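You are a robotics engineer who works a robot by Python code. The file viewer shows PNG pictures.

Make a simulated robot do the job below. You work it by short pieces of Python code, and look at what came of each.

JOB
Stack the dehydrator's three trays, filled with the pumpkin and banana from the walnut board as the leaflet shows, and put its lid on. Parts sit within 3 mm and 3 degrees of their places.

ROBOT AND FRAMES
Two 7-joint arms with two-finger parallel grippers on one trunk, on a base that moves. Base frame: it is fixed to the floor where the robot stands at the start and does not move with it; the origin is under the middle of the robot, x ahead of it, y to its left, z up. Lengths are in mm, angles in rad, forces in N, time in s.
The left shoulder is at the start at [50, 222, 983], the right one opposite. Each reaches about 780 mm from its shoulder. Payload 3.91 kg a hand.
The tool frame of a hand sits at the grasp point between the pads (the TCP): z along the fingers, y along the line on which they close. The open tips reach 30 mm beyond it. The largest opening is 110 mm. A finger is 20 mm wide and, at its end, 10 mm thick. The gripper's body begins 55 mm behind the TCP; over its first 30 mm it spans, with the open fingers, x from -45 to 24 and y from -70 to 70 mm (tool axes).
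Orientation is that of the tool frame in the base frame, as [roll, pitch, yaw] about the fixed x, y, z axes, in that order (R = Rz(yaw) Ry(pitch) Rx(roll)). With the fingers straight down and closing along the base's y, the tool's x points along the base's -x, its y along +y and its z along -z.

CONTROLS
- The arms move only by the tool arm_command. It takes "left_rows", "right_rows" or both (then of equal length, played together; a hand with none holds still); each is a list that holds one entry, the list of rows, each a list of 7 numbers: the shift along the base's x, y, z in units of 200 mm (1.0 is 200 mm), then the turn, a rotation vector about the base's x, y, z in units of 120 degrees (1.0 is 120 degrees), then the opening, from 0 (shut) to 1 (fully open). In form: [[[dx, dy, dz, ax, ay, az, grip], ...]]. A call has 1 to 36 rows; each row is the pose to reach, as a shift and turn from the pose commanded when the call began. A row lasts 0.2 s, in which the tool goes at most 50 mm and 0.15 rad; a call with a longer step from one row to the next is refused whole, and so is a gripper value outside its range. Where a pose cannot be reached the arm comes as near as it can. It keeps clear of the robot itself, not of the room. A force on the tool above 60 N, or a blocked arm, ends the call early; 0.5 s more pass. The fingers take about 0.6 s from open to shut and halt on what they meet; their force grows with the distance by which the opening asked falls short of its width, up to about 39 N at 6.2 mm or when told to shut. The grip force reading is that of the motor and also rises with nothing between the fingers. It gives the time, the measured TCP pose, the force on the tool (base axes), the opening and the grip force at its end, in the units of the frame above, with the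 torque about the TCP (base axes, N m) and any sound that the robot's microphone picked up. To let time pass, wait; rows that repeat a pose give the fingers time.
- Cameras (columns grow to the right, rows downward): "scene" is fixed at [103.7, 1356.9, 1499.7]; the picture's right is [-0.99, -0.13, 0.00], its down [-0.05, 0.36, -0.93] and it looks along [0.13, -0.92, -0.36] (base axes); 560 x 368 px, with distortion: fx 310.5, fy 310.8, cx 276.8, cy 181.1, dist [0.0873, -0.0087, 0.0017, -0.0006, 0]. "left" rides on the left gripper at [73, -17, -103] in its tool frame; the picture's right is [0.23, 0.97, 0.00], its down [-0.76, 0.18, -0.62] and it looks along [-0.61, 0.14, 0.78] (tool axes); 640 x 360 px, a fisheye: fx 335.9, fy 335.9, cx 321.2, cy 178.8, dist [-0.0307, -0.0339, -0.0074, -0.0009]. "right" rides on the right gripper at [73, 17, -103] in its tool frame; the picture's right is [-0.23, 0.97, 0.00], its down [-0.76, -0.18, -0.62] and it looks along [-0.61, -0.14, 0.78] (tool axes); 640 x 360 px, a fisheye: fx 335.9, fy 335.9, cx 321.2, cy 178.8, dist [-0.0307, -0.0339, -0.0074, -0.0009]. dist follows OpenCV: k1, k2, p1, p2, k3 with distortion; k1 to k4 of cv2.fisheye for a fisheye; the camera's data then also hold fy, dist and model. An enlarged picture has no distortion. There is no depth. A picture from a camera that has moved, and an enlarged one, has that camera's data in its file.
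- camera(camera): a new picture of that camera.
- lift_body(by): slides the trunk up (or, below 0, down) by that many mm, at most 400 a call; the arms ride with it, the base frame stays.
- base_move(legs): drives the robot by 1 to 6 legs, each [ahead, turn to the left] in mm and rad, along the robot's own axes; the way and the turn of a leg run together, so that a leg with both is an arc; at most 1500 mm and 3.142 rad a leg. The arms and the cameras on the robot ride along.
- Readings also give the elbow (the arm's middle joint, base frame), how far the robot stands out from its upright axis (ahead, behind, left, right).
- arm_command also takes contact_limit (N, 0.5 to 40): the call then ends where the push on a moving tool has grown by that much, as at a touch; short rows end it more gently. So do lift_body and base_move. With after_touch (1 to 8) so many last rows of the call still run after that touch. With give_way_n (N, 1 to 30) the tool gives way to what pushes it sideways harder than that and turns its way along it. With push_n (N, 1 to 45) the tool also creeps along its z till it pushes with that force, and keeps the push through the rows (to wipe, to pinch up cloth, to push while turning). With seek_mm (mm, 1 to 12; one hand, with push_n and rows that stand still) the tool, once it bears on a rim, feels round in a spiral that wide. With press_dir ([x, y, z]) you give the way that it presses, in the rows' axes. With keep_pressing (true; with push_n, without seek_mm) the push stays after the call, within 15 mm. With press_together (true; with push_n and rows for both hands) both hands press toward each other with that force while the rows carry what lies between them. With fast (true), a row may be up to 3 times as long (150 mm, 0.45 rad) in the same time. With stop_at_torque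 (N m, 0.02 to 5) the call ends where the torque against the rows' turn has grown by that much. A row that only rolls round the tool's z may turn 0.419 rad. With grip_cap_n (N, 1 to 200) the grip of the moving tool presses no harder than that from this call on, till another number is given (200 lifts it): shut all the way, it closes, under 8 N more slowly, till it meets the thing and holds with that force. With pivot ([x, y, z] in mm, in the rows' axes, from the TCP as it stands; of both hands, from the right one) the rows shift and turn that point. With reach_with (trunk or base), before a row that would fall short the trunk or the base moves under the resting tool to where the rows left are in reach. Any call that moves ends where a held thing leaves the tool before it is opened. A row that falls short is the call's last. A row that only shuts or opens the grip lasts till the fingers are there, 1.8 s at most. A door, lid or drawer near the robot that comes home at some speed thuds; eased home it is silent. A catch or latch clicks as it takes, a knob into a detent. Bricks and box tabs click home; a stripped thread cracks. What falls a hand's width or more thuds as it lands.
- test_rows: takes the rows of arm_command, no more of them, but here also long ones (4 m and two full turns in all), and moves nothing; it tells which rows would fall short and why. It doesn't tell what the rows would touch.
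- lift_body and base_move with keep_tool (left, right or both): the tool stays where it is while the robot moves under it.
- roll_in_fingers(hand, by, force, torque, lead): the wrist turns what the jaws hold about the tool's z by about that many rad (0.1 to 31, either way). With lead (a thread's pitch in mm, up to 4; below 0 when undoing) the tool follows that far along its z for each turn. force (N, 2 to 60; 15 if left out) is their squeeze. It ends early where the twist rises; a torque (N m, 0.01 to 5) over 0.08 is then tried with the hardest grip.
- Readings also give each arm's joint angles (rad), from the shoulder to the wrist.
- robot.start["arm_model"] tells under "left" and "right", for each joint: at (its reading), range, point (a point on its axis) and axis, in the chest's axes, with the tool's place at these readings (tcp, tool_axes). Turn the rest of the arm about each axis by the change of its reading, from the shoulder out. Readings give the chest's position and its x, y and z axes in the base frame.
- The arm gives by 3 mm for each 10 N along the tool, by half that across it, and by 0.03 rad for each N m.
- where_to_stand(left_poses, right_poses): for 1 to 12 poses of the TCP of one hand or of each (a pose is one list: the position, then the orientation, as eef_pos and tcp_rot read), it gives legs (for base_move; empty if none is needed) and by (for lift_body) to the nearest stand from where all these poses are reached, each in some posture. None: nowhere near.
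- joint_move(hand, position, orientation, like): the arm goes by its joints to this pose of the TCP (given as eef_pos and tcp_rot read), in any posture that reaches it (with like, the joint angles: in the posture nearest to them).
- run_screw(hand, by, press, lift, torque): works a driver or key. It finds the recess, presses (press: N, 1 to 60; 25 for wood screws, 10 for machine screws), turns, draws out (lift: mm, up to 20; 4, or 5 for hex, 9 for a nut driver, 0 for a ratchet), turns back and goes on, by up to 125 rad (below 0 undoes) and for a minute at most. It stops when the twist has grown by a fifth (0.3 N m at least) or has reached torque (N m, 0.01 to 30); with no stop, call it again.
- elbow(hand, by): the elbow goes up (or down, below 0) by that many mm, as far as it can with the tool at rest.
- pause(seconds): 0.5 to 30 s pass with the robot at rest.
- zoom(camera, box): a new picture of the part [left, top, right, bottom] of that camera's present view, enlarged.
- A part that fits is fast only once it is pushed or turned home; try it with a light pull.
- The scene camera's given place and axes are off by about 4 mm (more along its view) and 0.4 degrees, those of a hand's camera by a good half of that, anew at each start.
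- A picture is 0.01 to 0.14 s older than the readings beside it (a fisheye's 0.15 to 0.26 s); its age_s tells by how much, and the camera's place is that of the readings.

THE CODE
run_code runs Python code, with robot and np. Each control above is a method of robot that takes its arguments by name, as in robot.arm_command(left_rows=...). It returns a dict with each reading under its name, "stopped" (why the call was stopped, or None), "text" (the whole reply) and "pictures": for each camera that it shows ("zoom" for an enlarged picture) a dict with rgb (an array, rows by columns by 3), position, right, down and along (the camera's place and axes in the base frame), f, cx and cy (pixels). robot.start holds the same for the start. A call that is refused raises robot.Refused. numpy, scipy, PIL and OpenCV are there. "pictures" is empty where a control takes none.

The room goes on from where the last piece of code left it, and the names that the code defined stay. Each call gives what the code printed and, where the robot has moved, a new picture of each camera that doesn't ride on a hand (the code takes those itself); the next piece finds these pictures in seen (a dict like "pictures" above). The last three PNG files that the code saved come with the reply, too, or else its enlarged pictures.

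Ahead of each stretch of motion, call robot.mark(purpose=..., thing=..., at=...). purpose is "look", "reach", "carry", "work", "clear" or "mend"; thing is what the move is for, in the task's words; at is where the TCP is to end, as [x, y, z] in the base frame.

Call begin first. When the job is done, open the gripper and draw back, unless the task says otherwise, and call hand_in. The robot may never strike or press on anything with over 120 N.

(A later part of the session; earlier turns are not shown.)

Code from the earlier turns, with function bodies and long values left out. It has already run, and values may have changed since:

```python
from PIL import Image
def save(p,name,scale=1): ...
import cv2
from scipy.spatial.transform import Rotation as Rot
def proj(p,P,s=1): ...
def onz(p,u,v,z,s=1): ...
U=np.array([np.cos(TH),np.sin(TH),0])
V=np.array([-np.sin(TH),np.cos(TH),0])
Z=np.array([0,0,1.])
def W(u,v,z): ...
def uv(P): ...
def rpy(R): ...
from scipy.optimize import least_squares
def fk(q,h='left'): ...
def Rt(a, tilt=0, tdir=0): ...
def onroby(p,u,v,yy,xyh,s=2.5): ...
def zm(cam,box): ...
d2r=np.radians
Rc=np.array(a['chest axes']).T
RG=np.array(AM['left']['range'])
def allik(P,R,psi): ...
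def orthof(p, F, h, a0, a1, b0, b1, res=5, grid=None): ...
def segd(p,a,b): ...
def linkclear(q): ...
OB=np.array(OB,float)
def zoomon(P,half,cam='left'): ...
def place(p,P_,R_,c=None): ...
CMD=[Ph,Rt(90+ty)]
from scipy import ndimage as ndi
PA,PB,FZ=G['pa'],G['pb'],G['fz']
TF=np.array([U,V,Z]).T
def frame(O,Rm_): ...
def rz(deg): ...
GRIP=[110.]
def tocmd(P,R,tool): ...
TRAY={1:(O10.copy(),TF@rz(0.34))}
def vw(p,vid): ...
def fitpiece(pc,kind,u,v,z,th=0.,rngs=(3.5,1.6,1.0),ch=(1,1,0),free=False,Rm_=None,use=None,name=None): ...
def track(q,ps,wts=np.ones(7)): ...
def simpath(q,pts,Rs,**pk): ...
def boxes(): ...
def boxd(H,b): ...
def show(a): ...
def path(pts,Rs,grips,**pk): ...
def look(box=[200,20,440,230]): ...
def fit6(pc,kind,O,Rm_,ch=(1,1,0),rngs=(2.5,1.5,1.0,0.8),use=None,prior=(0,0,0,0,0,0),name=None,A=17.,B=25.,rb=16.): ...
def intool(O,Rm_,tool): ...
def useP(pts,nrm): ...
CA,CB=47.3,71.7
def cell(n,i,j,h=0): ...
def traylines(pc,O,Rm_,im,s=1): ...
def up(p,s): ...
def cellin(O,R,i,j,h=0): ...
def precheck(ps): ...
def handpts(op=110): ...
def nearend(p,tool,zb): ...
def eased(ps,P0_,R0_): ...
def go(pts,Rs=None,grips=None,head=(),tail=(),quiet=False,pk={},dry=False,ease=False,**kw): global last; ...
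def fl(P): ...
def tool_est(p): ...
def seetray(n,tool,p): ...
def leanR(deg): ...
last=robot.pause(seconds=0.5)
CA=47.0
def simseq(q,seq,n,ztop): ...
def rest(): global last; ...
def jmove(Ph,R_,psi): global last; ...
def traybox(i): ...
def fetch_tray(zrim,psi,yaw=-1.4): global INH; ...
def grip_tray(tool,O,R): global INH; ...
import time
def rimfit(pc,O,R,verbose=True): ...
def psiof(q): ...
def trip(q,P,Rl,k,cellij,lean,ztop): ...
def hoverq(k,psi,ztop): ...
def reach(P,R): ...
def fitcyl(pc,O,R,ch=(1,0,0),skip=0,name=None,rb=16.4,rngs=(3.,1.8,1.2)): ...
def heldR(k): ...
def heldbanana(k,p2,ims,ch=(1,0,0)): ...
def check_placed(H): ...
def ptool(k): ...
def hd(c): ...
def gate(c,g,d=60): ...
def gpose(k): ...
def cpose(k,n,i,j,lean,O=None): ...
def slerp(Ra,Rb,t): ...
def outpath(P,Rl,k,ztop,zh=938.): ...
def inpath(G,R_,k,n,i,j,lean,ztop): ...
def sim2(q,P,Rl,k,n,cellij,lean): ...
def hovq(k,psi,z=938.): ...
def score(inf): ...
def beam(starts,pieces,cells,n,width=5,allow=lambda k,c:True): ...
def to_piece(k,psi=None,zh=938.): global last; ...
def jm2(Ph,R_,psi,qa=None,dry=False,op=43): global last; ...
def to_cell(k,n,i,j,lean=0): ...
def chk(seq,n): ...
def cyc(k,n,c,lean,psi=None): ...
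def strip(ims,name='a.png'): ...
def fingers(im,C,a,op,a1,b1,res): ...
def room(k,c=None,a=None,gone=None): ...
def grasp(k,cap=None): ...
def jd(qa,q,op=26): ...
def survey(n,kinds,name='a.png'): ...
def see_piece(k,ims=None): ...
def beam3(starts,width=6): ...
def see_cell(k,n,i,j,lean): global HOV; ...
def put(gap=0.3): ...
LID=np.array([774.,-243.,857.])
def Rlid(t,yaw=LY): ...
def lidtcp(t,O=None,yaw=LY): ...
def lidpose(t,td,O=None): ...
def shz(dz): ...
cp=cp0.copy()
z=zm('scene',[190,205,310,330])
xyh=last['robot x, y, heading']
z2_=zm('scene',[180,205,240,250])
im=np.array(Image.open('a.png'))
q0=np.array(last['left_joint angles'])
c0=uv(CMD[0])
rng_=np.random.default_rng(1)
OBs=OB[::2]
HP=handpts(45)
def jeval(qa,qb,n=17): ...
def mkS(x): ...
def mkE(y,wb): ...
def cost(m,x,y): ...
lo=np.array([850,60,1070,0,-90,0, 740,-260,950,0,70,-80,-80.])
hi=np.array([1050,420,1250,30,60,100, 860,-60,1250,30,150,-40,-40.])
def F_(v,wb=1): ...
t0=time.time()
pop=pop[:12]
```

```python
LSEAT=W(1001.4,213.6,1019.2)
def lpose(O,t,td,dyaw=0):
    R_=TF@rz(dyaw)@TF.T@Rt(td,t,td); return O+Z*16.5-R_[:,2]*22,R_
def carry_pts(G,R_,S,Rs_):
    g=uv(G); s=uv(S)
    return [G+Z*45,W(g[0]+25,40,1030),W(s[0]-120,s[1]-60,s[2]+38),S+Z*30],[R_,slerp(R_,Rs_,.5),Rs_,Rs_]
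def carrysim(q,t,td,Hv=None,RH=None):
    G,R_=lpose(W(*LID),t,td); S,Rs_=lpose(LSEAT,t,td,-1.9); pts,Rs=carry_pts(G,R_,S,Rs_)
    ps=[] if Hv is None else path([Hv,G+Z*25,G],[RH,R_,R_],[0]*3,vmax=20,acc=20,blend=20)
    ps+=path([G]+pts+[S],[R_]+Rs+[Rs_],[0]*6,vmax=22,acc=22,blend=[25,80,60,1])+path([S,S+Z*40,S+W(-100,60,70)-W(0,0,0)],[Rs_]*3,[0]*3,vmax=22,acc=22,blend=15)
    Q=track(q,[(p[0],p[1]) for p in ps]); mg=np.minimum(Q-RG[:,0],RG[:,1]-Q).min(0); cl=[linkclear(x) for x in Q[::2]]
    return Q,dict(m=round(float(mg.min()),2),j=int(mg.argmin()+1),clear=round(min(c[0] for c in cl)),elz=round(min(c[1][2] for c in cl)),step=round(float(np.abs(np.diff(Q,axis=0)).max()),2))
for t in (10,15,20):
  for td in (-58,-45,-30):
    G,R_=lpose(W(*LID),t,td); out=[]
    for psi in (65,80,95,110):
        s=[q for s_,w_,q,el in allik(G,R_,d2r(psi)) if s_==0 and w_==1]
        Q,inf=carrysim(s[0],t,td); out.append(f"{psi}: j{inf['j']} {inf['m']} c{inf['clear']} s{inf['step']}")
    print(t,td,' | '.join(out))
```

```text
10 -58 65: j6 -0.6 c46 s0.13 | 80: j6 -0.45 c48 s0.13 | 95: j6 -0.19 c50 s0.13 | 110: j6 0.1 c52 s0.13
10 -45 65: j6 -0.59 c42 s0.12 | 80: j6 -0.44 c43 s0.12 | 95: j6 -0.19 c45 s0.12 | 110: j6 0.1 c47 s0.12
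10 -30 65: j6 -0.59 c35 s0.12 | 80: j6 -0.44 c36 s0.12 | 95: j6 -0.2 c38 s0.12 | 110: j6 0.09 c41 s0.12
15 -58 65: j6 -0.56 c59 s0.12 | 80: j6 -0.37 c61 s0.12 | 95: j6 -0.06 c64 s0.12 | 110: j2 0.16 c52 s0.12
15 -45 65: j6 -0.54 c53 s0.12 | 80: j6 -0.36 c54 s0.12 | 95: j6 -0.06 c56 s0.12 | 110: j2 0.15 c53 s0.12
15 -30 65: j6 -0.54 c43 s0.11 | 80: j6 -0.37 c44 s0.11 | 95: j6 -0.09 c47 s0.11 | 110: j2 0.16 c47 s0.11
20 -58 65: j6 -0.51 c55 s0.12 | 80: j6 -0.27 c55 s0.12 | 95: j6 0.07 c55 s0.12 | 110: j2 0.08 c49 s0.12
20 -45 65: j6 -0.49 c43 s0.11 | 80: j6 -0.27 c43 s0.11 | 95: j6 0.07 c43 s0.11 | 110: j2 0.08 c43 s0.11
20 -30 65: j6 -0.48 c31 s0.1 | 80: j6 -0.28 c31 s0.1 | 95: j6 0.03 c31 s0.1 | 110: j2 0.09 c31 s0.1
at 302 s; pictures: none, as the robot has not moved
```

```python
for t in (12,15,18):
    G,R_=lpose(W(*LID),t,-58)
    for psi in (102,106,110,115,122):
        s=[q for s_,w_,q,el in allik(G,R_,d2r(psi)) if s_==0 and w_==1]
        Q,inf=carrysim(s[0],t,-58); print(t,psi,s[0],inf,'margins',np.minimum(Q-RG[:,0],RG[:,1]-Q).min(0),'seat',Q[-9])
```

```text
12 102 [ 1.3   0.92 -1.21  1.13  1.25 -1.45  0.58] {'m': 0.0, 'j': 6, 'clear': 57, 'elz': 1072, 'step': 0.13} margins [1.48 0.3  1.36 0.55 1.15 0.   2.34] seat [ 1.38  1.99 -1.    1.13  1.57 -1.78 -0.46]
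12 106 [ 1.24  0.91 -1.1   1.13  1.19 -1.49  0.56] {'m': 0.08, 'j': 6, 'clear': 58, 'elz': 1062, 'step': 0.13} margins [1.57 0.25 1.47 0.55 1.1  0.08 2.34] seat [ 1.29  2.01 -0.99  1.13  1.64 -1.73 -0.46]
12 110 [ 1.19  0.89 -1.    1.13  1.13 -1.53  0.55] {'m': 0.15, 'j': 6, 'clear': 55, 'elz': 1053, 'step': 0.13} margins [1.65 0.21 1.54 0.55 1.04 0.15 2.35] seat [ 1.2   2.04 -0.98  1.13  1.72 -1.68 -0.46]
12 115 [ 1.13  0.86 -0.88  1.13  1.06 -1.57  0.53] {'m': 0.16, 'j': 2, 'clear': 50, 'elz': 1042, 'step': 0.13} margins [1.74 0.16 1.54 0.55 0.96 0.23 2.35] seat [ 1.1   2.07 -0.98  1.13  1.8  -1.62 -0.47]
12 122 [ 1.06  0.82 -0.73  1.13  0.96 -1.62  0.49] {'m': 0.1, 'j': 2, 'clear': 44, 'elz': 1027, 'step': 0.14} margins [1.83 0.1  1.54 0.55 0.86 0.21 2.36] seat [ 0.98  2.11 -0.99  1.13  1.91 -1.55 -0.49]
15 102 [ 1.27  0.96 -1.18  1.2   1.21 -1.42  0.62] {'m': 0.08, 'j': 6, 'clear': 60, 'elz': 1068, 'step': 0.12} margins [1.5  0.24 1.39 0.51 1.12 0.08 2.32] seat [ 1.38  2.03 -1.03  1.17  1.63 -1.71 -0.45]
15 106 [ 1.21  0.94 -1.08  1.2   1.15 -1.46  0.6 ] {'m': 0.16, 'j': 6, 'clear': 56, 'elz': 1058, 'step': 0.12} margins [1.59 0.2  1.49 0.51 1.05 0.16 2.32] seat [ 1.29  2.06 -1.02  1.17  1.7  -1.66 -0.46]
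15 110 [ 1.15  0.92 -0.97  1.2   1.1  -1.49  0.58] {'m': 0.16, 'j': 2, 'clear': 52, 'elz': 1048, 'step': 0.12} margins [1.66 0.16 1.5  0.51 0.99 0.22 2.32] seat [ 1.2   2.08 -1.02  1.17  1.77 -1.61 -0.46]
15 115 [ 1.09  0.89 -0.85  1.2   1.03 -1.54  0.56] {'m': 0.11, 'j': 2, 'clear': 47, 'elz': 1036, 'step': 0.12} margins [1.74 0.11 1.5  0.51 0.91 0.3  2.33] seat [ 1.11  2.11 -1.03  1.17  1.85 -1.56 -0.48]
15 122 [ 1.01  0.84 -0.7   1.2   0.93 -1.59  0.52] {'m': 0.06, 'j': 2, 'clear': 40, 'elz': 1020, 'step': 0.16} margins [1.76 0.06 1.5  0.51 0.82 0.25 2.34] seat [ 1.    2.14 -1.04  1.17  1.96 -1.49 -0.5 ]
18 102 [ 1.23  0.98 -1.16  1.27  1.17 -1.38  0.66] {'m': 0.16, 'j': 6, 'clear': 59, 'elz': 1065, 'step': 0.12} margins [1.52 0.19 1.41 0.48 1.07 0.16 2.29] seat [ 1.38  2.07 -1.06  1.21  1.68 -1.64 -0.45]
18 106 [ 1.17  0.97 -1.05  1.27  1.11 -1.42  0.64] {'m': 0.15, 'j': 2, 'clear': 55, 'elz': 1054, 'step': 0.12} margins [1.6  0.15 1.47 0.48 1.   0.23 2.3 ] seat [ 1.29  2.1  -1.06  1.21  1.76 -1.59 -0.46]
18 110 [ 1.11  0.94 -0.94  1.27  1.06 -1.46  0.62] {'m': 0.11, 'j': 2, 'clear': 50, 'elz': 1044, 'step': 0.12} margins [1.67 0.11 1.47 0.48 0.94 0.3  2.3 ] seat [ 1.21  2.12 -1.06  1.21  1.82 -1.54 -0.47]
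18 115 [ 1.04  0.91 -0.82  1.27  0.99 -1.5   0.59] {'m': 0.07, 'j': 2, 'clear': 45, 'elz': 1031, 'step': 0.12} margins [1.74 0.07 1.47 0.48 0.87 0.36 2.31] seat [ 1.12  2.15 -1.06  1.21  1.9  -1.49 -0.48]
18 122 [ 0.97  0.86 -0.66  1.27  0.9  -1.56  0.55] {'m': 0.03, 'j': 2, 'clear': 37, 'elz': 1014, 'step': 0.17} margins [1.7  0.03 1.46 0.48 0.79 0.29 2.31] seat [ 1.03  2.18 -1.07  1.21  1.99 -1.43 -0.51]
at 302 s; pictures: none, as the robot has not moved
```

```python
TL,TD=13,-58
G,RGl=lpose(W(*LID),TL,TD); gl=uv(G); print(gl)
def mkE2(y):
    P=W(*y[:3]); s=[q for s_,w_,q,el in allik(P,RGl,d2r(y[3])) if s_==0 and w_==1 and np.minimum(q-RG[:,0],RG[:,1]-q).min()>0.1]
    if not s: return None
    qg=track(s[0],[(P+(G-P)*t,RGl) for t in (.25,.5,.75,1)])[-1]
    return s[0],P,RGl,qg
def F2(v):
    S=mkS(v[:6]); E=mkE2(v[6:])
    if S is None or E is None: return 1e4,None
    m,T=jeval(S[0],E[0]); return cost(m,v[:6],v[6:])+3000*max(0,abs(E[3][0]-1.15)-0.01),(m,T,S,E)
lo=np.array([900,40,1075,0,-90,20, gl[0]-5,gl[1]-5,955,100.]); hi=np.array([1040,260,1220,25,60,100, gl[0]+15,gl[1]+20,1010,130.])
t0=time.time(); pop=[]
for i in range(60):
    v=np.clip(np.array([989,66,1149,3,-16,64,gl[0]+5,gl[1]+5,985,115.])+0.2*(hi-lo)*rng_.normal(size=10),lo,hi); c_,r_=F2(v)
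    if r_: pop.append((c_,v))
pop.sort(key=lambda x:x[0]); print(len(pop)); pop=pop[:12]
while time.time()-t0<70:
    a_,b_,c__=[pop[i][1] for i in rng_.choice(len(pop),3,replace=False)]
    v=np.clip(pop[rng_.integers(4)][1]+0.6*(b_-c__)+0.02*(hi-lo)*rng_.normal(size=10),lo,hi); c_,r_=F2(v)
    if r_ and c_<pop[-1][0]: pop[-1]=(c_,v); pop.sort(key=lambda x:x[0])
for c_,v in pop[:2]:
    r_=F2(v)[1]; print(round(c_),np.round(v),{k:round(x) for k,x in r_[0].items()},r_[2][0],r_[3][0],r_[3][3]); print(np.round(r_[1][::2]))
vbest=pop[0][1]
```

```text
[ 771.38 -238.8   894.94]
33
-162 [ 983.   50. 1168.   10.   58.   40.  769. -228.  985.  117.] {'link': 49, 'wall': 51, 'hleaf': 59, 'stack': 117, 'dev': 153, 'sink': 0, 'len': 592, 'zmax': 1233} [ 2.16  0.67  1.22  0.45 -1.98 -1.88  0.8 ] [ 1.3   0.91 -0.89  1.21  1.11 -1.74  0.55] [ 1.14  0.88 -0.92  1.16  1.08 -1.54  0.55]
[[ 983.   50. 1168.]
 [1001.   54. 1164.]
 [1018.   46. 1178.]
 [1027.   19. 1205.]
 [1018.  -32. 1229.]
 [ 986. -103. 1228.]
 [ 930. -177. 1187.]
 [ 854. -227. 1101.]
 [ 769. -228.  985.]]
-161 [ 979.   46. 1171.   11.   57.   47.  769. -228.  989.  118.] {'link': 48, 'wall': 54, 'hleaf': 59, 'stack': 124, 'dev': 153, 'sink': 0, 'len': 585, 'zmax': 1237} [ 2.14  0.64  1.2   0.48 -1.97 -1.88  0.93] [ 1.31  0.91 -0.89  1.21  1.11 -1.75  0.55] [ 1.14  0.88 -0.92  1.16  1.08 -1.54  0.55]
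[[ 979.   46. 1171.]
 [ 998.   49. 1169.]
 [1015.   40. 1185.]
 [1022.   12. 1212.]
 [1012.  -39. 1234.]
 [ 979. -109. 1232.]
 [ 924. -180. 1189.]
 [ 851. -228. 1103.]
 [ 769. -228.  989.]]
at 302 s; pictures: none, as the robot has not moved
```

```python
c_,(m,T,S_,E_)=F2(vbest)
robot.mark(purpose='reach',thing='lid',at=fl(G))
a=go([W(c0[0],c0[1],1072),S_[1]],[CMD[1],S_[2]],[GRIP[0],52],pk=dict(blend=20,vmax=42,acc=12),ease=True,grip_cap_n=25); assert not a['stopped']
qa=np.array(last['left_joint angles']); m,T=jeval(qa,E_[0],33); print({k:round(x) for k,x in m.items()})
p=zoomon([cell(3,i,j,25)+d for i in (-1.8,1.8) for j in (-1.6,1.6) for d in (0*Z,)],4); tool=tool_est(p); save(p,'b.png',1.5)
O,R=seetray(3,tool,p); pc=place(p,*tool)
im=orthof(pc,frame(O,R),FZ+8,-90,90,-120,120,5)
for i in (-1,1):
    for j in (-1,0,1): cv2.drawMarker(im,(int((120-j*CB)*5),int((90-i*CA)*5)),(255,0,0),cv2.MARKER_CROSS,20,1)
Image.fromarray(im).save('a.png')
save(zm('scene',[108,138,182,200]),'c.png',2)
```

```text
rows 16 j6 margin 0.12 links 69 hand stack 68
t=305.7 stop=None tcp=[ 983.51   49.31 1168.5 ] yaw=39.49 lean=[5.42 8.82] F=[-0.63  0.64  0.8 ] open=52.0 gf=0.0 q=[ 2.15  0.69  1.18  0.41 -1.94 -1.9   0.82] el=[ 710.   90. 1238.] cz=1111.5
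{'link': 50, 'wall': 52, 'hleaf': 59, 'stack': 118, 'dev': 148, 'sink': 0, 'len': 583, 'zmax': 1227}
  tray n=87 rms=0.17px O=[1002.1   213.64 1015.36] rot(deg u,v,z)=[ 0.02  0.01 -0.31]
at 306 s; pictures: scene, b.png, a.png, c.png
```

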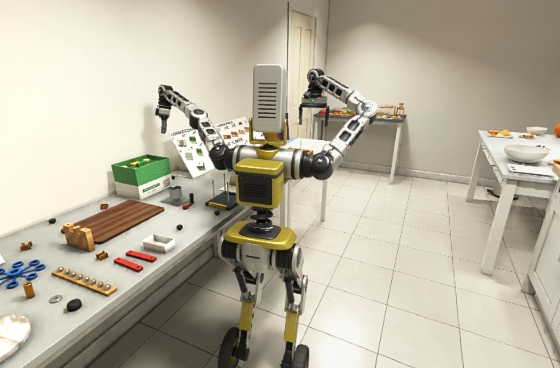

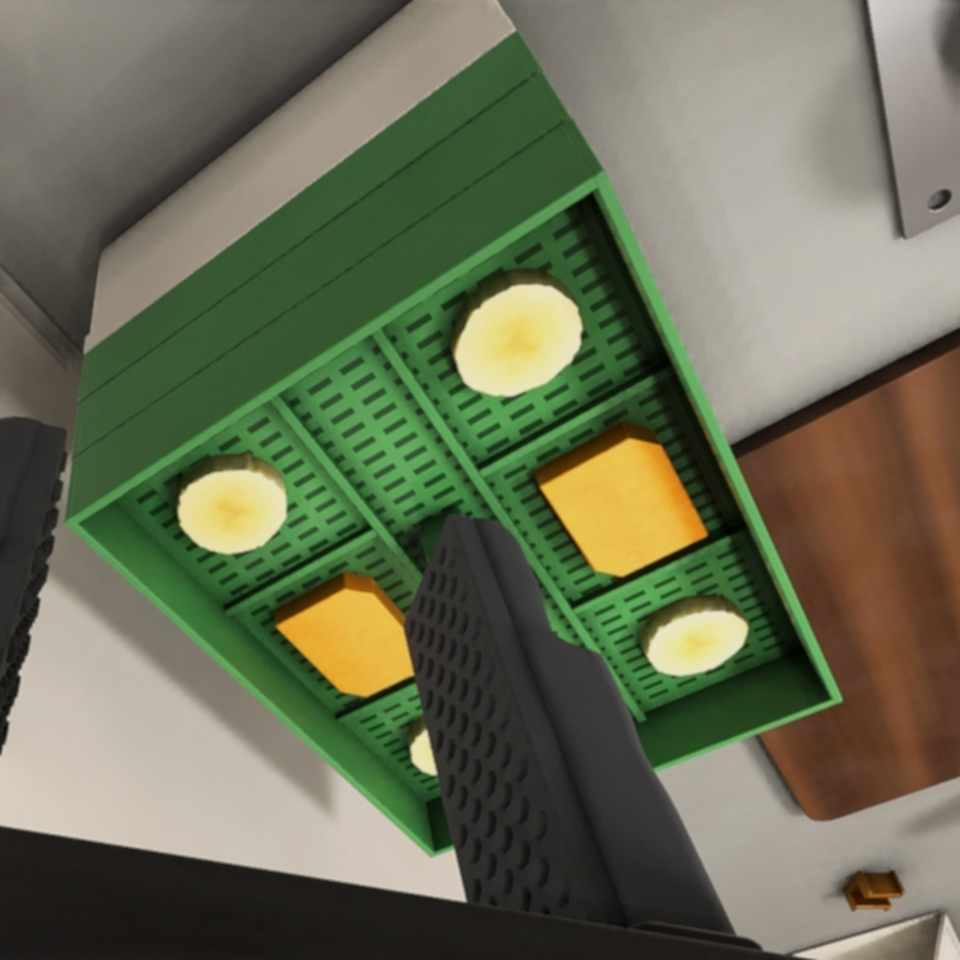

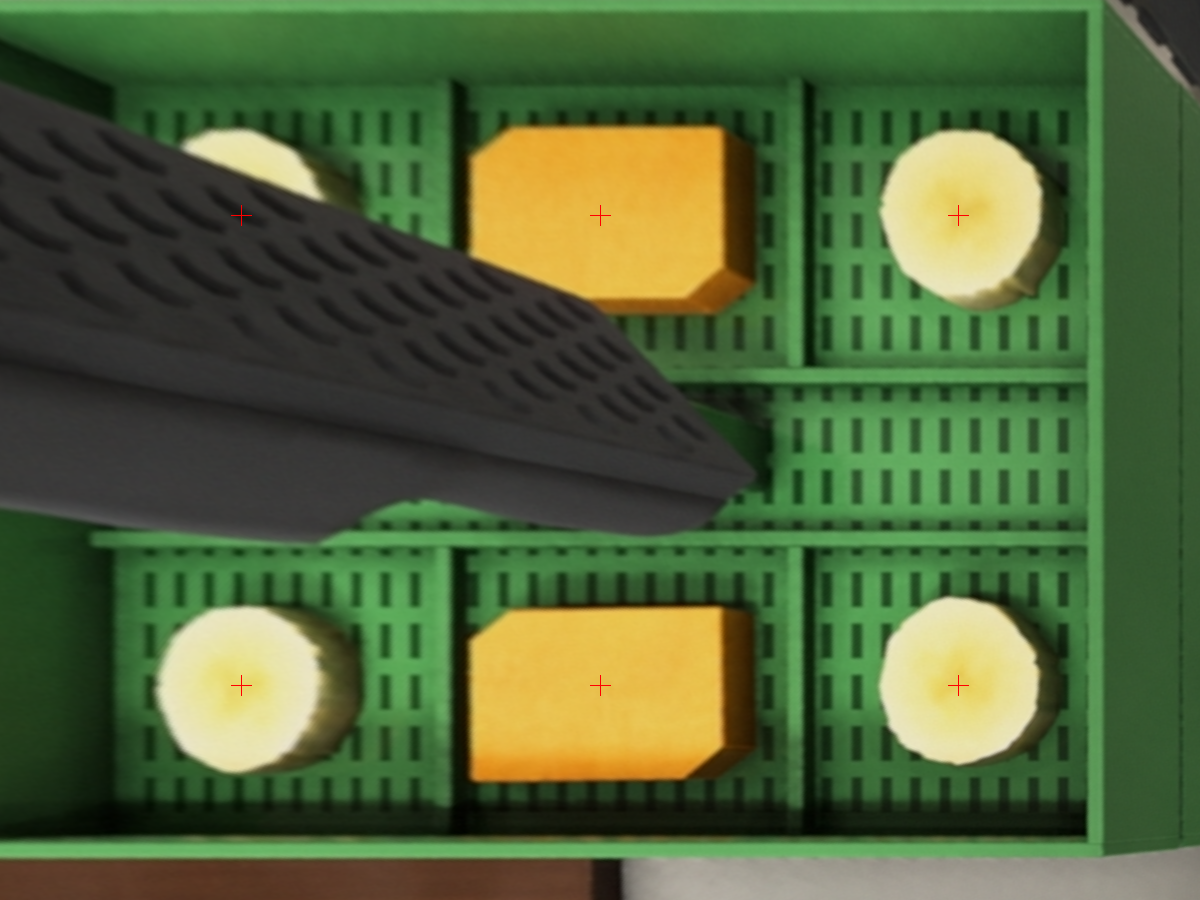

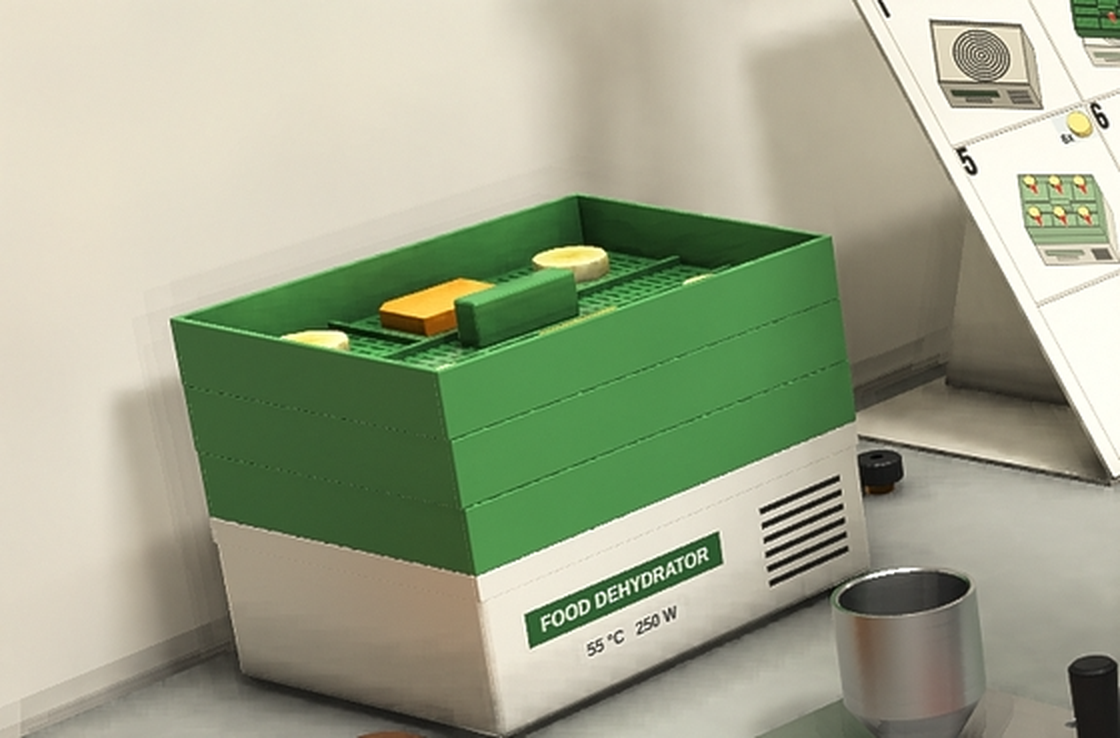

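```python
pw=robot.camera(camera='left')['pictures']['left']
for (i,j),kd in {(-1,0):'P',(1,0):'P',(-1,-1):'B',(1,-1):'B',(-1,1):'B'}.items():
    pz=place(zoomon([cellin(O,R,i,j,4)+R@np.array([a_,b_,0]) for a_ in (-26,26) for b_ in (-34,34)],2),*tool); t=0
    if kd=='P': C=cellin(O,R,i,j,8.3); O_,Rp,inf=fit6(pz,'P',C,R,ch=(2,0,-1),prior=(0,0,100,3000,3000,0)); t=np.degrees(Rot.from_matrix(R.T@Rp).as_rotvec()[2])
    else: C=cellin(O,R,i,j,0); O_,inf=fitcyl(pz,C,R)
    e=R.T@(O_-C); print(f"  cell {i},{j} {kd}: a={e[0]:.2f} b={e[1]:.2f} turn={t:.2f}",inf)
# side face towards the camera, unrolled
pz=place(zoomon([O+R@np.array([a_,-110,h_]) for a_ in (-88,88) for h_ in (0,-165)],3),*tool)
Fs=lambda a,b,h=0: O+R@np.array([-b,-110+h,a])
im=orthof(pz,Fs,0,-175,8,-92,92,5,grid=10)
for b_ in (-80,80):
    for a_ in range(-170,5,6): cv2.circle(im,(int((92-b_)*5),int((8-a_)*5)),1,(255,0,0),-1)
Image.fromarray(im).save('a.png')
save(zm('scene',[124,162,150,194]),'b.png',2); save(zm('scene',[150,154,172,186]),'c.png',2)
```

```text
cell -1,0 P: a=-1.91 b=0.58 turn=0.67 n=64/64 rms=0.14
  cell 1,0 P: a=0.21 b=0.40 turn=-0.02 n=52/64 rms=0.14
  cell -1,-1 B: a=0.74 b=0.13 turn=0.00 r=16.22 n=66/72 rms=0.45
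  cell 1,-1 B: a=0.53 b=-0.40 turn=0.00 r=16.38 n=68/72 rms=0.40
  cell -1,1 B: a=-0.50 b=0.68 turn=0.00 r=16.38 n=63/70 rms=0.43
at 306 s; pictures: a.png, b.png, c.png
```

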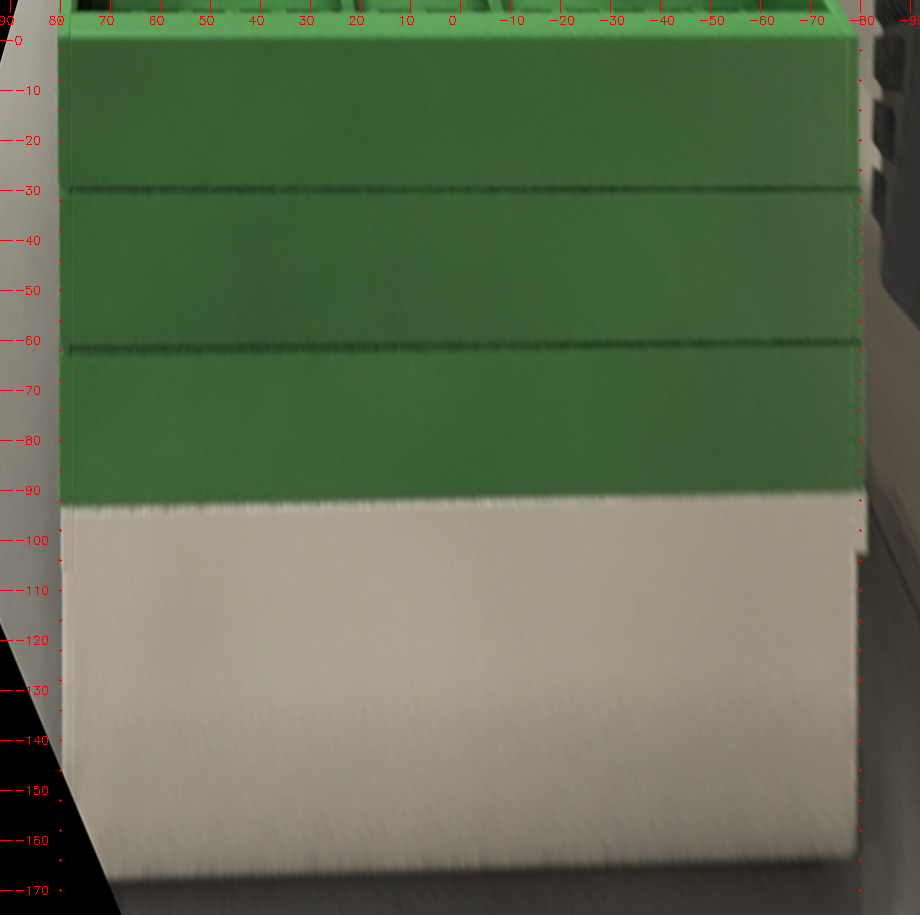

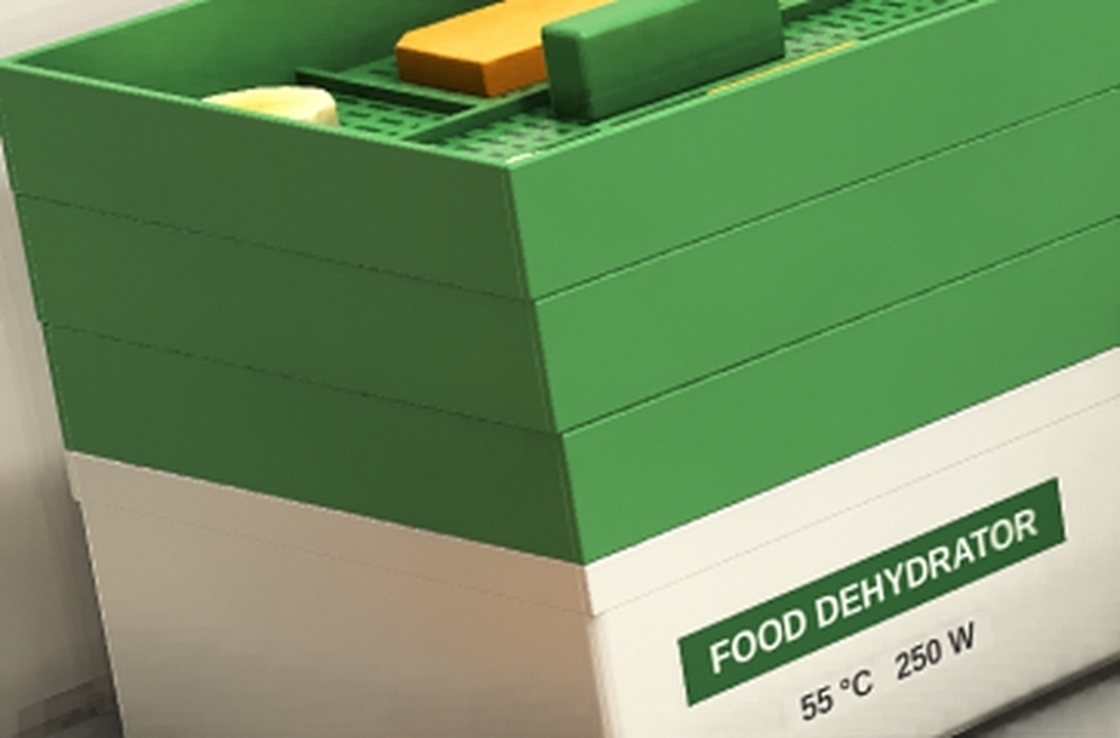

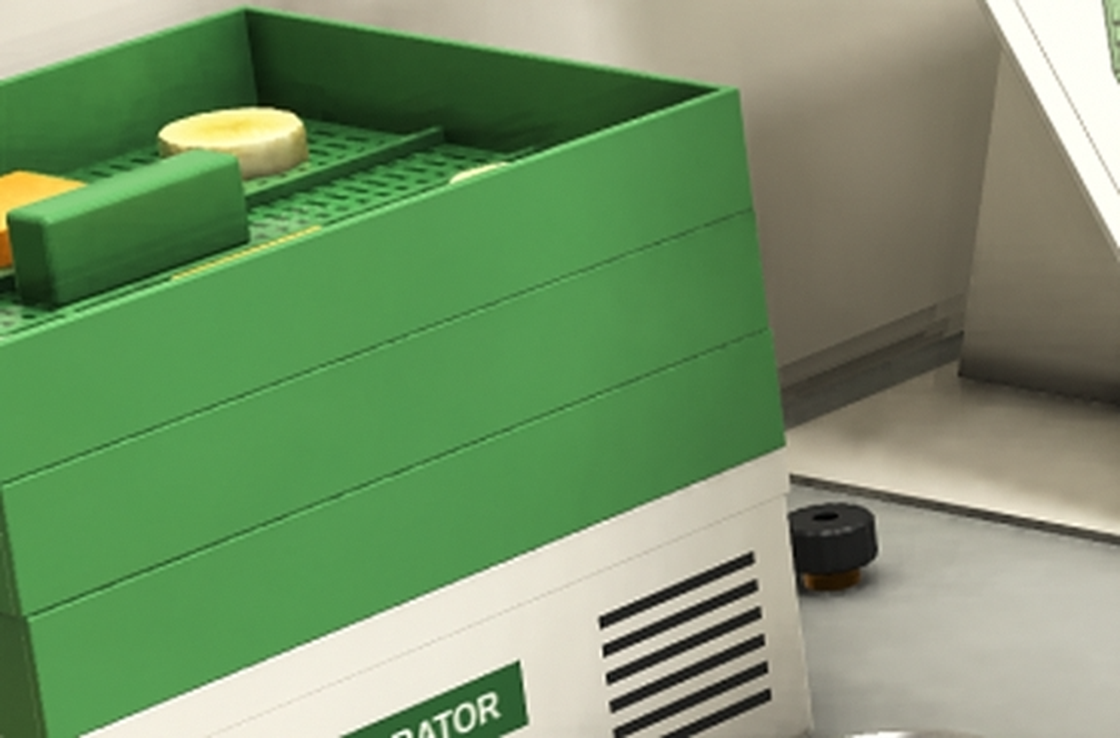

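```python
TRAY[3]=(W(1001.6,213.6,1016.2),TF@rz(-0.25))
qE,PE,RE=E_[:3]
a=robot.joint_move(hand='left',position=fl(PE),orientation=rpy(RE),like=fl(qE)); last=a; CMD[:]=[PE,RE]; show(a); assert not a['stopped']
qa=np.array(last['left_joint angles']); print('links',linkclear(qa)[0],carrysim(qa,TL,TD,PE,RE)[1])
pl=robot.camera(camera='left')['pictures']['left']; save(pl,'a.png',2)
pL=zm('left',[130,0,510,190]); toolL=tool_est(pL); print('tool-cmd',uv(toolL[0]-CMD[0]))
Image.fromarray(orthof(place(pL,*toolL),frame(W(0,0,857),TF),0,680,870,-370,-115,4.5,grid=10)).save('b.png')
```

```text
t=310.2 stop=None tcp=[ 768.14 -227.58  985.  ] yaw=-58.15 lean=[  6.73 -11.  ] F=[-0.22  0.35 -0.5 ] open=52.0 gf=0.0 q=[ 1.29  0.9  -0.86  1.21  1.09 -1.76  0.54] el=[ 736.   78. 1070.] cz=1110.8
links 53.34565336286677 {'m': 0.15, 'j': 2, 'clear': 50, 'elz': 1041, 'step': 0.12}
tool-cmd [ 0.09 -0.01 -0.74]
at 310 s; pictures: scene, a.png, b.png
```

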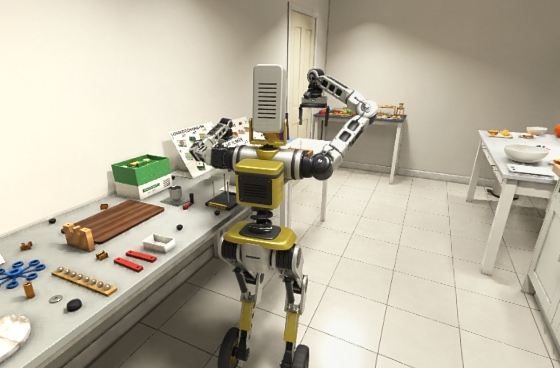

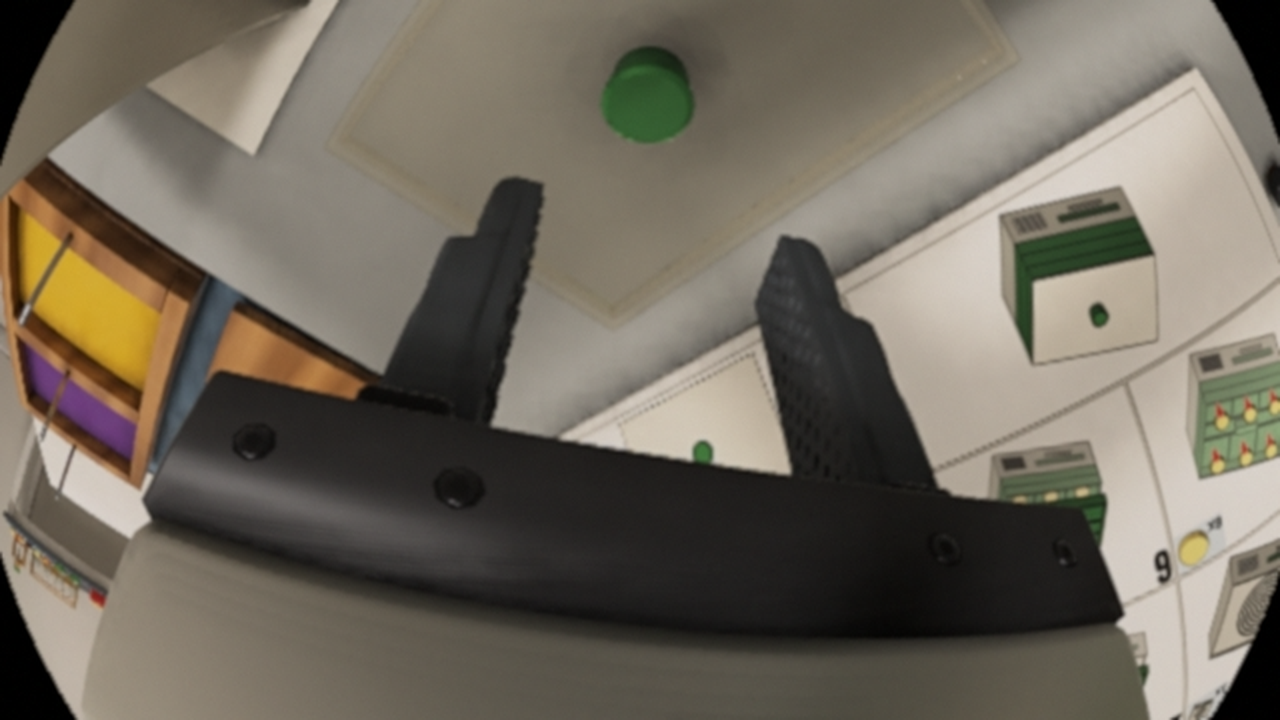

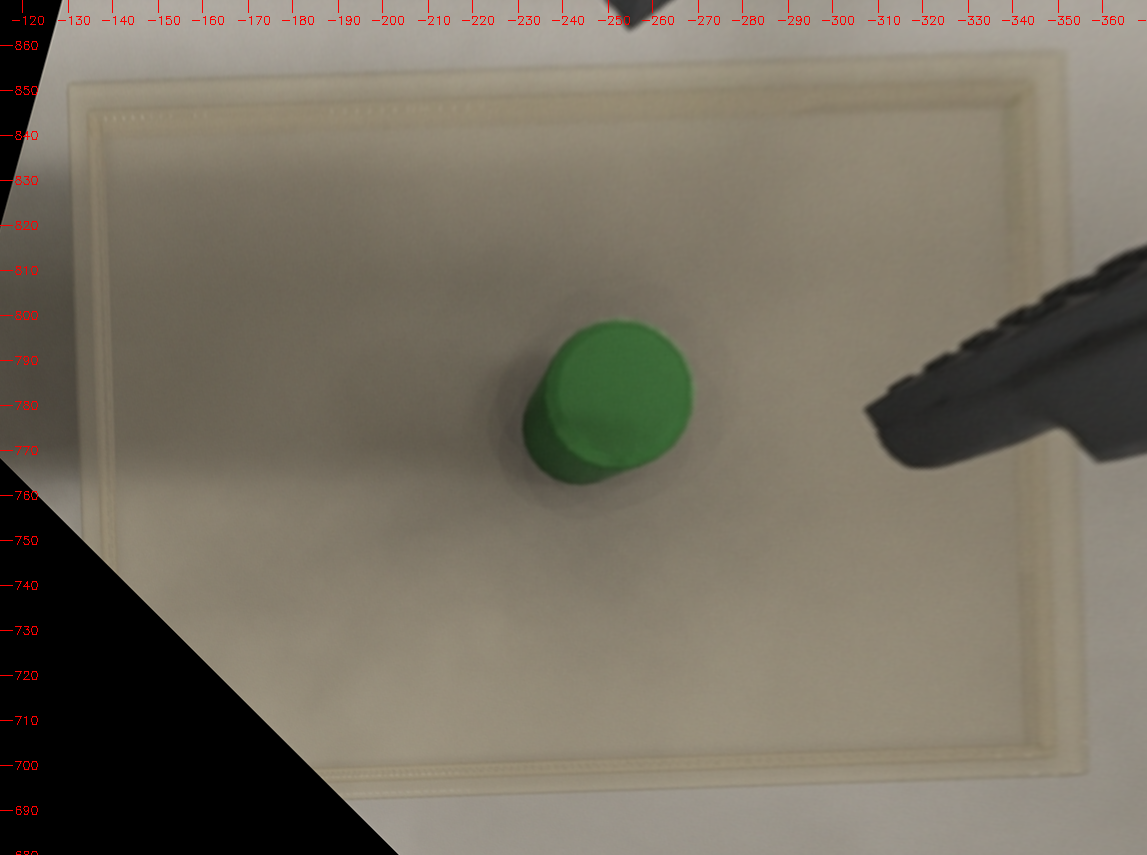

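```python
def lidedges(pc,O,R,rng=2.5,seg=16,sign=None):
    rgb=np.asarray(pc['rgb']).astype(np.float32); Hh,Wd=rgb.shape[:2]; out=[]; ds=np.arange(-rng-1,rng+1.01,0.1)
    for n_,half,L in (((1,0),80,110),((-1,0),80,110),((0,1),110,80),((0,-1),110,80)):
        n_=np.array(n_,float); t_=np.array([-n_[1],n_[0]])
        for s in np.arange(-L+seg/2+2,L-seg/2-1,seg):
            ss=s+np.linspace(-seg/2,seg/2,33); X=(n_*half+t_*ss[:,None])[:,None]+n_*ds[None,:,None]; P=O+X@R[:,:2].T
            if ((P-pc['position'])@pc['along']).min()<10: continue
            q=proj(pc,P.reshape(-1,3)).reshape(33,len(ds),2).astype(np.float32)
            if q.min()<1 or q[...,0].max()>Wd-2 or q[...,1].max()>Hh-2: continue
            pr=np.log(cv2.remap(rgb,q[...,0],q[...,1],cv2.INTER_LINEAR)+5)
            if pr.mean(2).std(0).max()>0.12: continue
            pr=pr.mean(0); sig=pr[:,2]-0.5*pr[:,0]; g=ndi.gaussian_filter1d(sig,3,order=1); g[:10]=0; g[-10:]=0
            k=g.argmax(); out.append((n_*half+t_*s,n_,ds[k],g[k]))
    return out
def lidfit(pc,O,R,prior=(0,0,0,0,0,0),rngs=(2.5,1.5,1.2),edgef=lidedges):
    O0,R0_=O.copy(),R.copy(); o=np.array(pc['position']); x=np.zeros(6)
    for rng in rngs:
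        E=edgef(pc,O,R,rng); pts=np.array([e[0] for e in E]); nrm=np.array([e[1] for e in E]); off=np.array([e[2] for e in E]); st=np.array([e[3] for e in E]); ok=st>0.3*np.median(st)
        D=O+(pts+nrm*off[:,None])@R[:,:2].T-o
        def f(x):
            O_=O0+R0_@x[:3]; R_=R0_@Rot.from_rotvec(x[3:]).as_matrix(); t=((O_-o)@R_[:,2])/(D@R_[:,2]); L=(o+D*t[:,None]-O_)@R_
            return np.r_[((L[:,:2]-pts)*nrm).sum(1)[ok],(np.array(prior)+1e-3)*x]
        s=least_squares(f,x,loss='soft_l1' if rng>2 else 'cauchy',f_scale=0.25,x_scale=[1,1,1,.01,.01,.01]); x=s.x
        O=O0+R0_@x[:3]; R=R0_@Rot.from_rotvec(x[3:]).as_matrix()
    res=s.fun[:-6]; inl=np.abs(res)<0.5
    print(f"  lid O={uv(O)} rot={np.degrees(Rot.from_matrix(TF.T@R).as_rotvec())} n={inl.sum()}/{len(res)} rms={np.sqrt(np.mean(res[inl]**2)):.2f} sides",[int((inl&(nrm[ok]@n>0.5)).sum()) for n in ((1,0),(-1,0),(0,1),(0,-1))])
    return O,R
pcL=place(pL,*toolL); print('cam',uv(np.array(pcL['position'])))
OL,RL=lidfit(pcL,W(774.5,-242.5,858.4),TF@rz(1.9),prior=(0,0,0,3000,3000,0)); lidfit(pcL,OL,RL)
pK=place(zoomon([OL+d for d in (U*25,-U*25,V*25,-V*25,Z*25+U*20,Z*25-V*20)],3),*toolL)
ims=[]
for h_ in (0,18,20):
    im=orthof(pK,frame(OL,RL),h_,-28,28,-28,28,8,grid=5)
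    for r_ in (12,15): cv2.circle(im,(224,224),int(r_*8),(255,0,0),1)
    ims.append(im)
strip(ims)
```

```text
cam [ 703.76 -160.76 1068.01]
  lid O=[ 773.9  -242.41  859.41] rot=[-0.   -0.    1.86] n=30/30 rms=0.03 sides [13, 9, 2, 6]
  lid O=[ 773.91 -242.43  859.41] rot=[ 0.   -0.01  1.86] n=30/30 rms=0.04 sides [13, 9, 2, 6]
at 310 s; pictures: a.png
```

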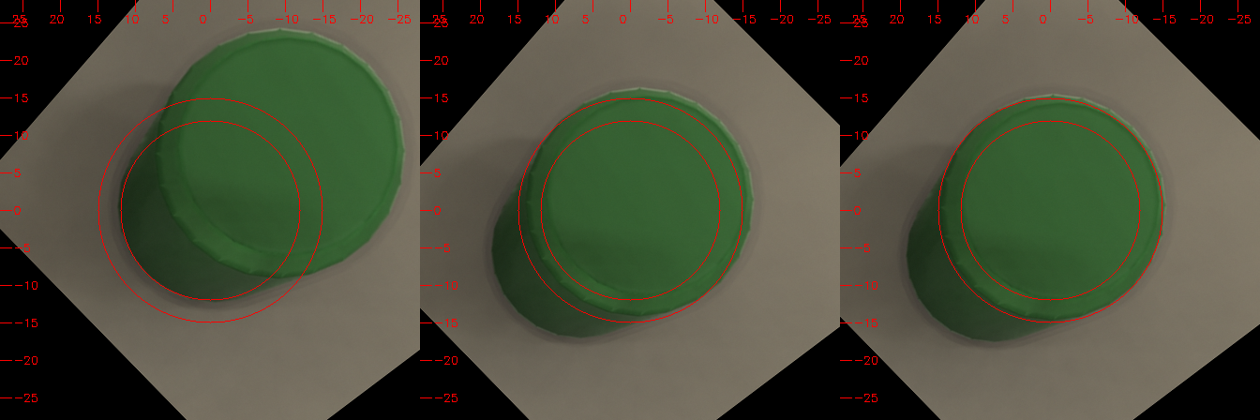

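```python
Preal=OL+Z*16.5-RGl[:,2]*21; Pg,Rg=tocmd(Preal,RGl,toolL); print(uv(Pg))
a=go([Pg+Z*26,Pg],[Rg,Rg],[52,52],tail=[0],pk=dict(blend=14,vmax=24,acc=8),grip_cap_n=28); assert not a['stopped']
pl=robot.camera(camera='left')['pictures']['left']; save(pl,'a.png',2)
p=zm('left',[40,0,600,260]); tool=tool_est(p); print('tool-cmd',uv(tool[0]-CMD[0]))
O8,R8=lidfit(place(p,*tool),OL,RL,prior=(0,0,0,3000,3000,0)); O8f,R8f=lidfit(place(p,*tool),O8,R8)
LINH=(tool[1].T@(O8-tool[0]),tool[1].T@R8); print(LINH[0], 'expected', RGl.T@(OL-Preal))
Image.fromarray(orthof(place(p,*tool),frame(O8,R8),0,-95,95,-125,125,4.5,grid=10)).save('b.png')
```

```text
[ 771.3  -238.39  897.12]
  rows 8 j6 margin 0.26 links 49 hand leaflet 55
t=313.4 stop=None tcp=[ 770.1  -239.24  909.7 ] yaw=-57.86 lean=[  6.97 -12.56] F=[-0.51 -0.06 20.9 ] open=0.0 gf=13.7 q=[ 1.13  0.89 -0.86  1.19  1.05 -1.57  0.55] el=[ 729.   83. 1035.] cz=1110.6
tool-cmd [-0.41 -0.52  8.07]
  lid O=[ 773.07 -243.36  859.94] rot=[-0.   -0.    2.57] n=13/28 rms=0.20 sides [2, 5, 4, 2]
  lid O=[ 772.62 -243.39  858.07] rot=[-1.22 -2.32  3.  ] n=18/28 rms=0.14 sides [4, 4, 4, 6]
[ 6.18 -0.1  45.09] expected [ 3.71 -0.   37.08]
at 313 s; pictures: scene, a.png, b.png
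```

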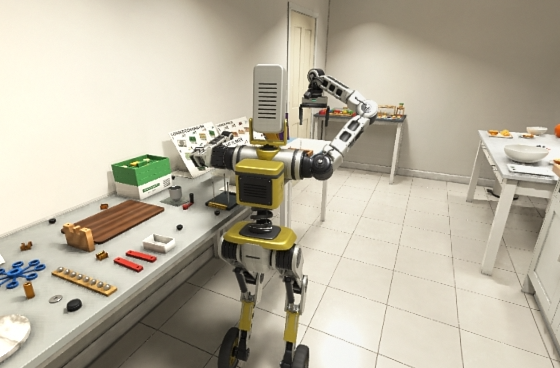

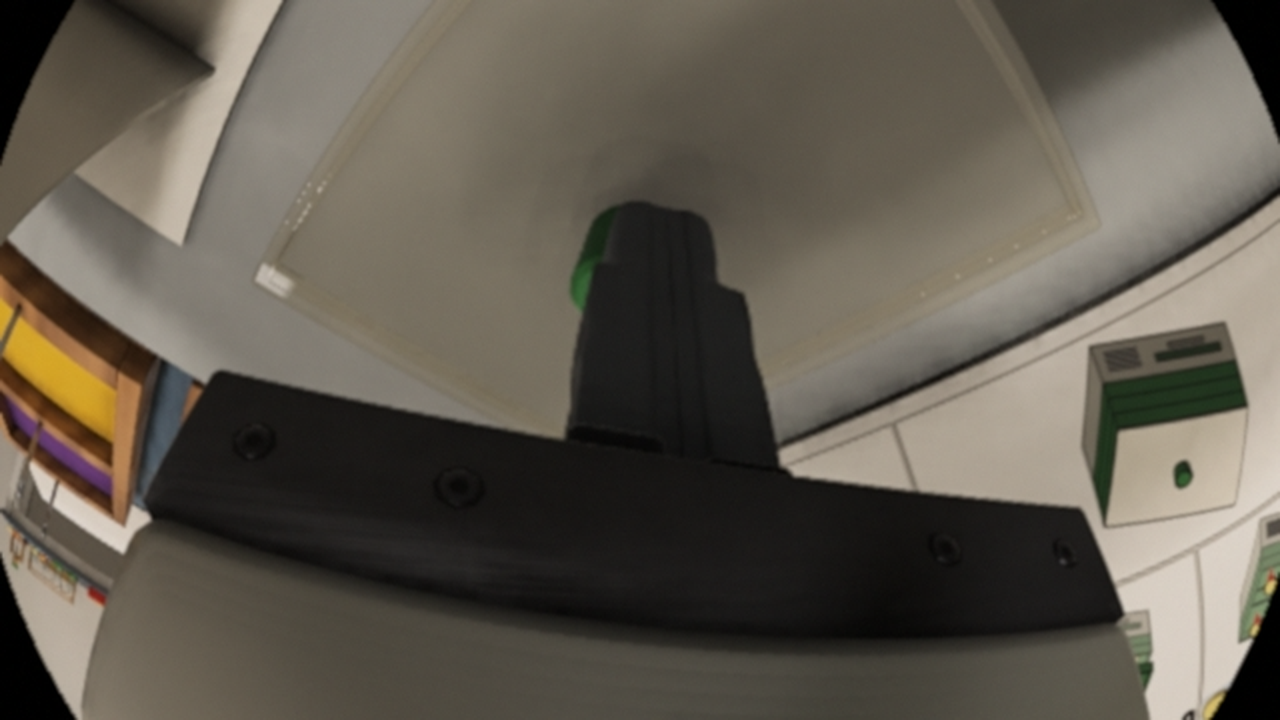

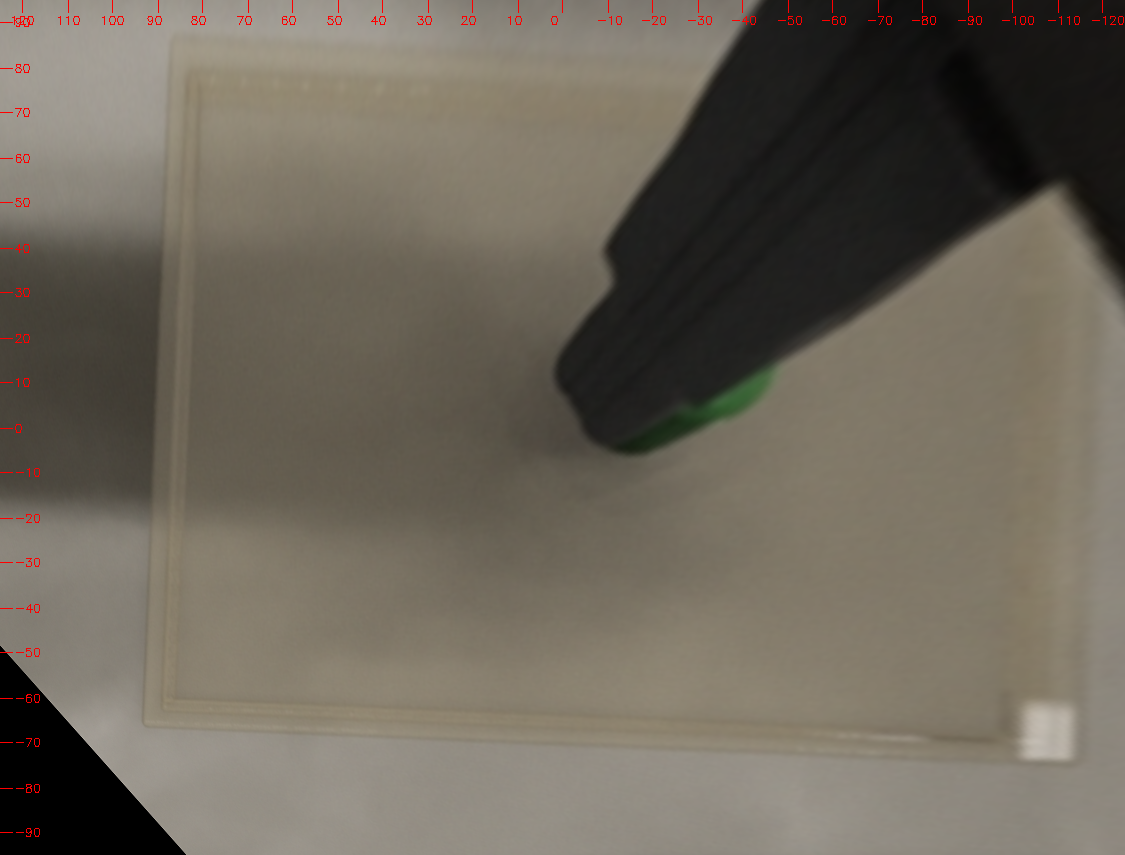

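```python
print(last['text']); print('moment',uv(np.array(last['left_moment'])))
qa=np.array(last['left_joint angles']); print(linkclear(qa))
pk_=zm('left',[260,60,420,200]); save(pk_,'a.png',1.5)
save(zm('scene',[185,130,260,185]),'b.png',2)
save(robot.camera(camera='right')['pictures']['right'],'c.png',1.5)
ps=path([PE,Pg+Z*26,Pg],[RE,Rg,Rg],[52,52,52],blend=14,vmax=24,acc=8); print(np.array([np.r_[uv(p[0]),p[2]] for p in ps]))
```

```text
t: 313.4
left_eef_pos: [660.1, -463.2, 909.7]
left_tcp_rot: [-3.128, 0.253, 1.821]
left_ft_force: [-0.5, 0.1, 20.9]
left_moment: [-0.29, 0.01, 0.01]
left_opening: 0.0
left_finger_force: 13.7
left_joint angles: [1.131, 0.885, -0.859, 1.185, 1.052, -1.566, 0.546]
left_elbow: [719.0, -143.7, 1034.7]
right_eef_pos: [136.2, -130.0, 1256.2]
right_tcp_rot: [3.138, 0.0, 1.416]
right_ft_force: [-0.6, -0.6, 0.8]
right_moment: [0.01, -0.03, 0.03]
right_opening: 109.8
right_finger_force: 0.0
right_joint angles: [2.436, 0.585, -1.518, 1.607, -0.763, 2.014, -1.906]
right_elbow: [-79.3, 1.5, 1309.3]
left joints allow a turn about the tool's z of: [3.491, -3.491]
trunk travel left (down, up): [-354.0, 128.0]
robot x, y, heading: [318.7, 159.3, -1.725]
stands out: [595.0, 293.0, 512.0, 434.0]
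chest position: [317.5, 160.4, 1110.6]
chest axes: [[-0.1529, -0.9882, 0.0018], [0.9882, -0.1529, 0.0014], [-0.0011, 0.002, 1.0]]
stops so far: 1
moment [-0.28 -0.08  0.01]
(np.float64(49.05774801574006), array([ 729.81,   84.08, 1040.01]), array([ 771.08, -240.37,  910.37]))
[[ 769.19 -228.73  981.7    52.  ]
 [ 769.58 -230.52  970.83   52.  ]
 [ 770.24 -233.51  952.72   52.  ]
 [ 771.02 -237.09  930.13   52.  ]
 [ 771.3  -238.37  911.82   52.  ]
 [ 771.3  -238.39  900.79   52.  ]
 [ 771.3  -238.39  897.12   52.  ]]
at 313 s; pictures: a.png, b.png, c.png
```

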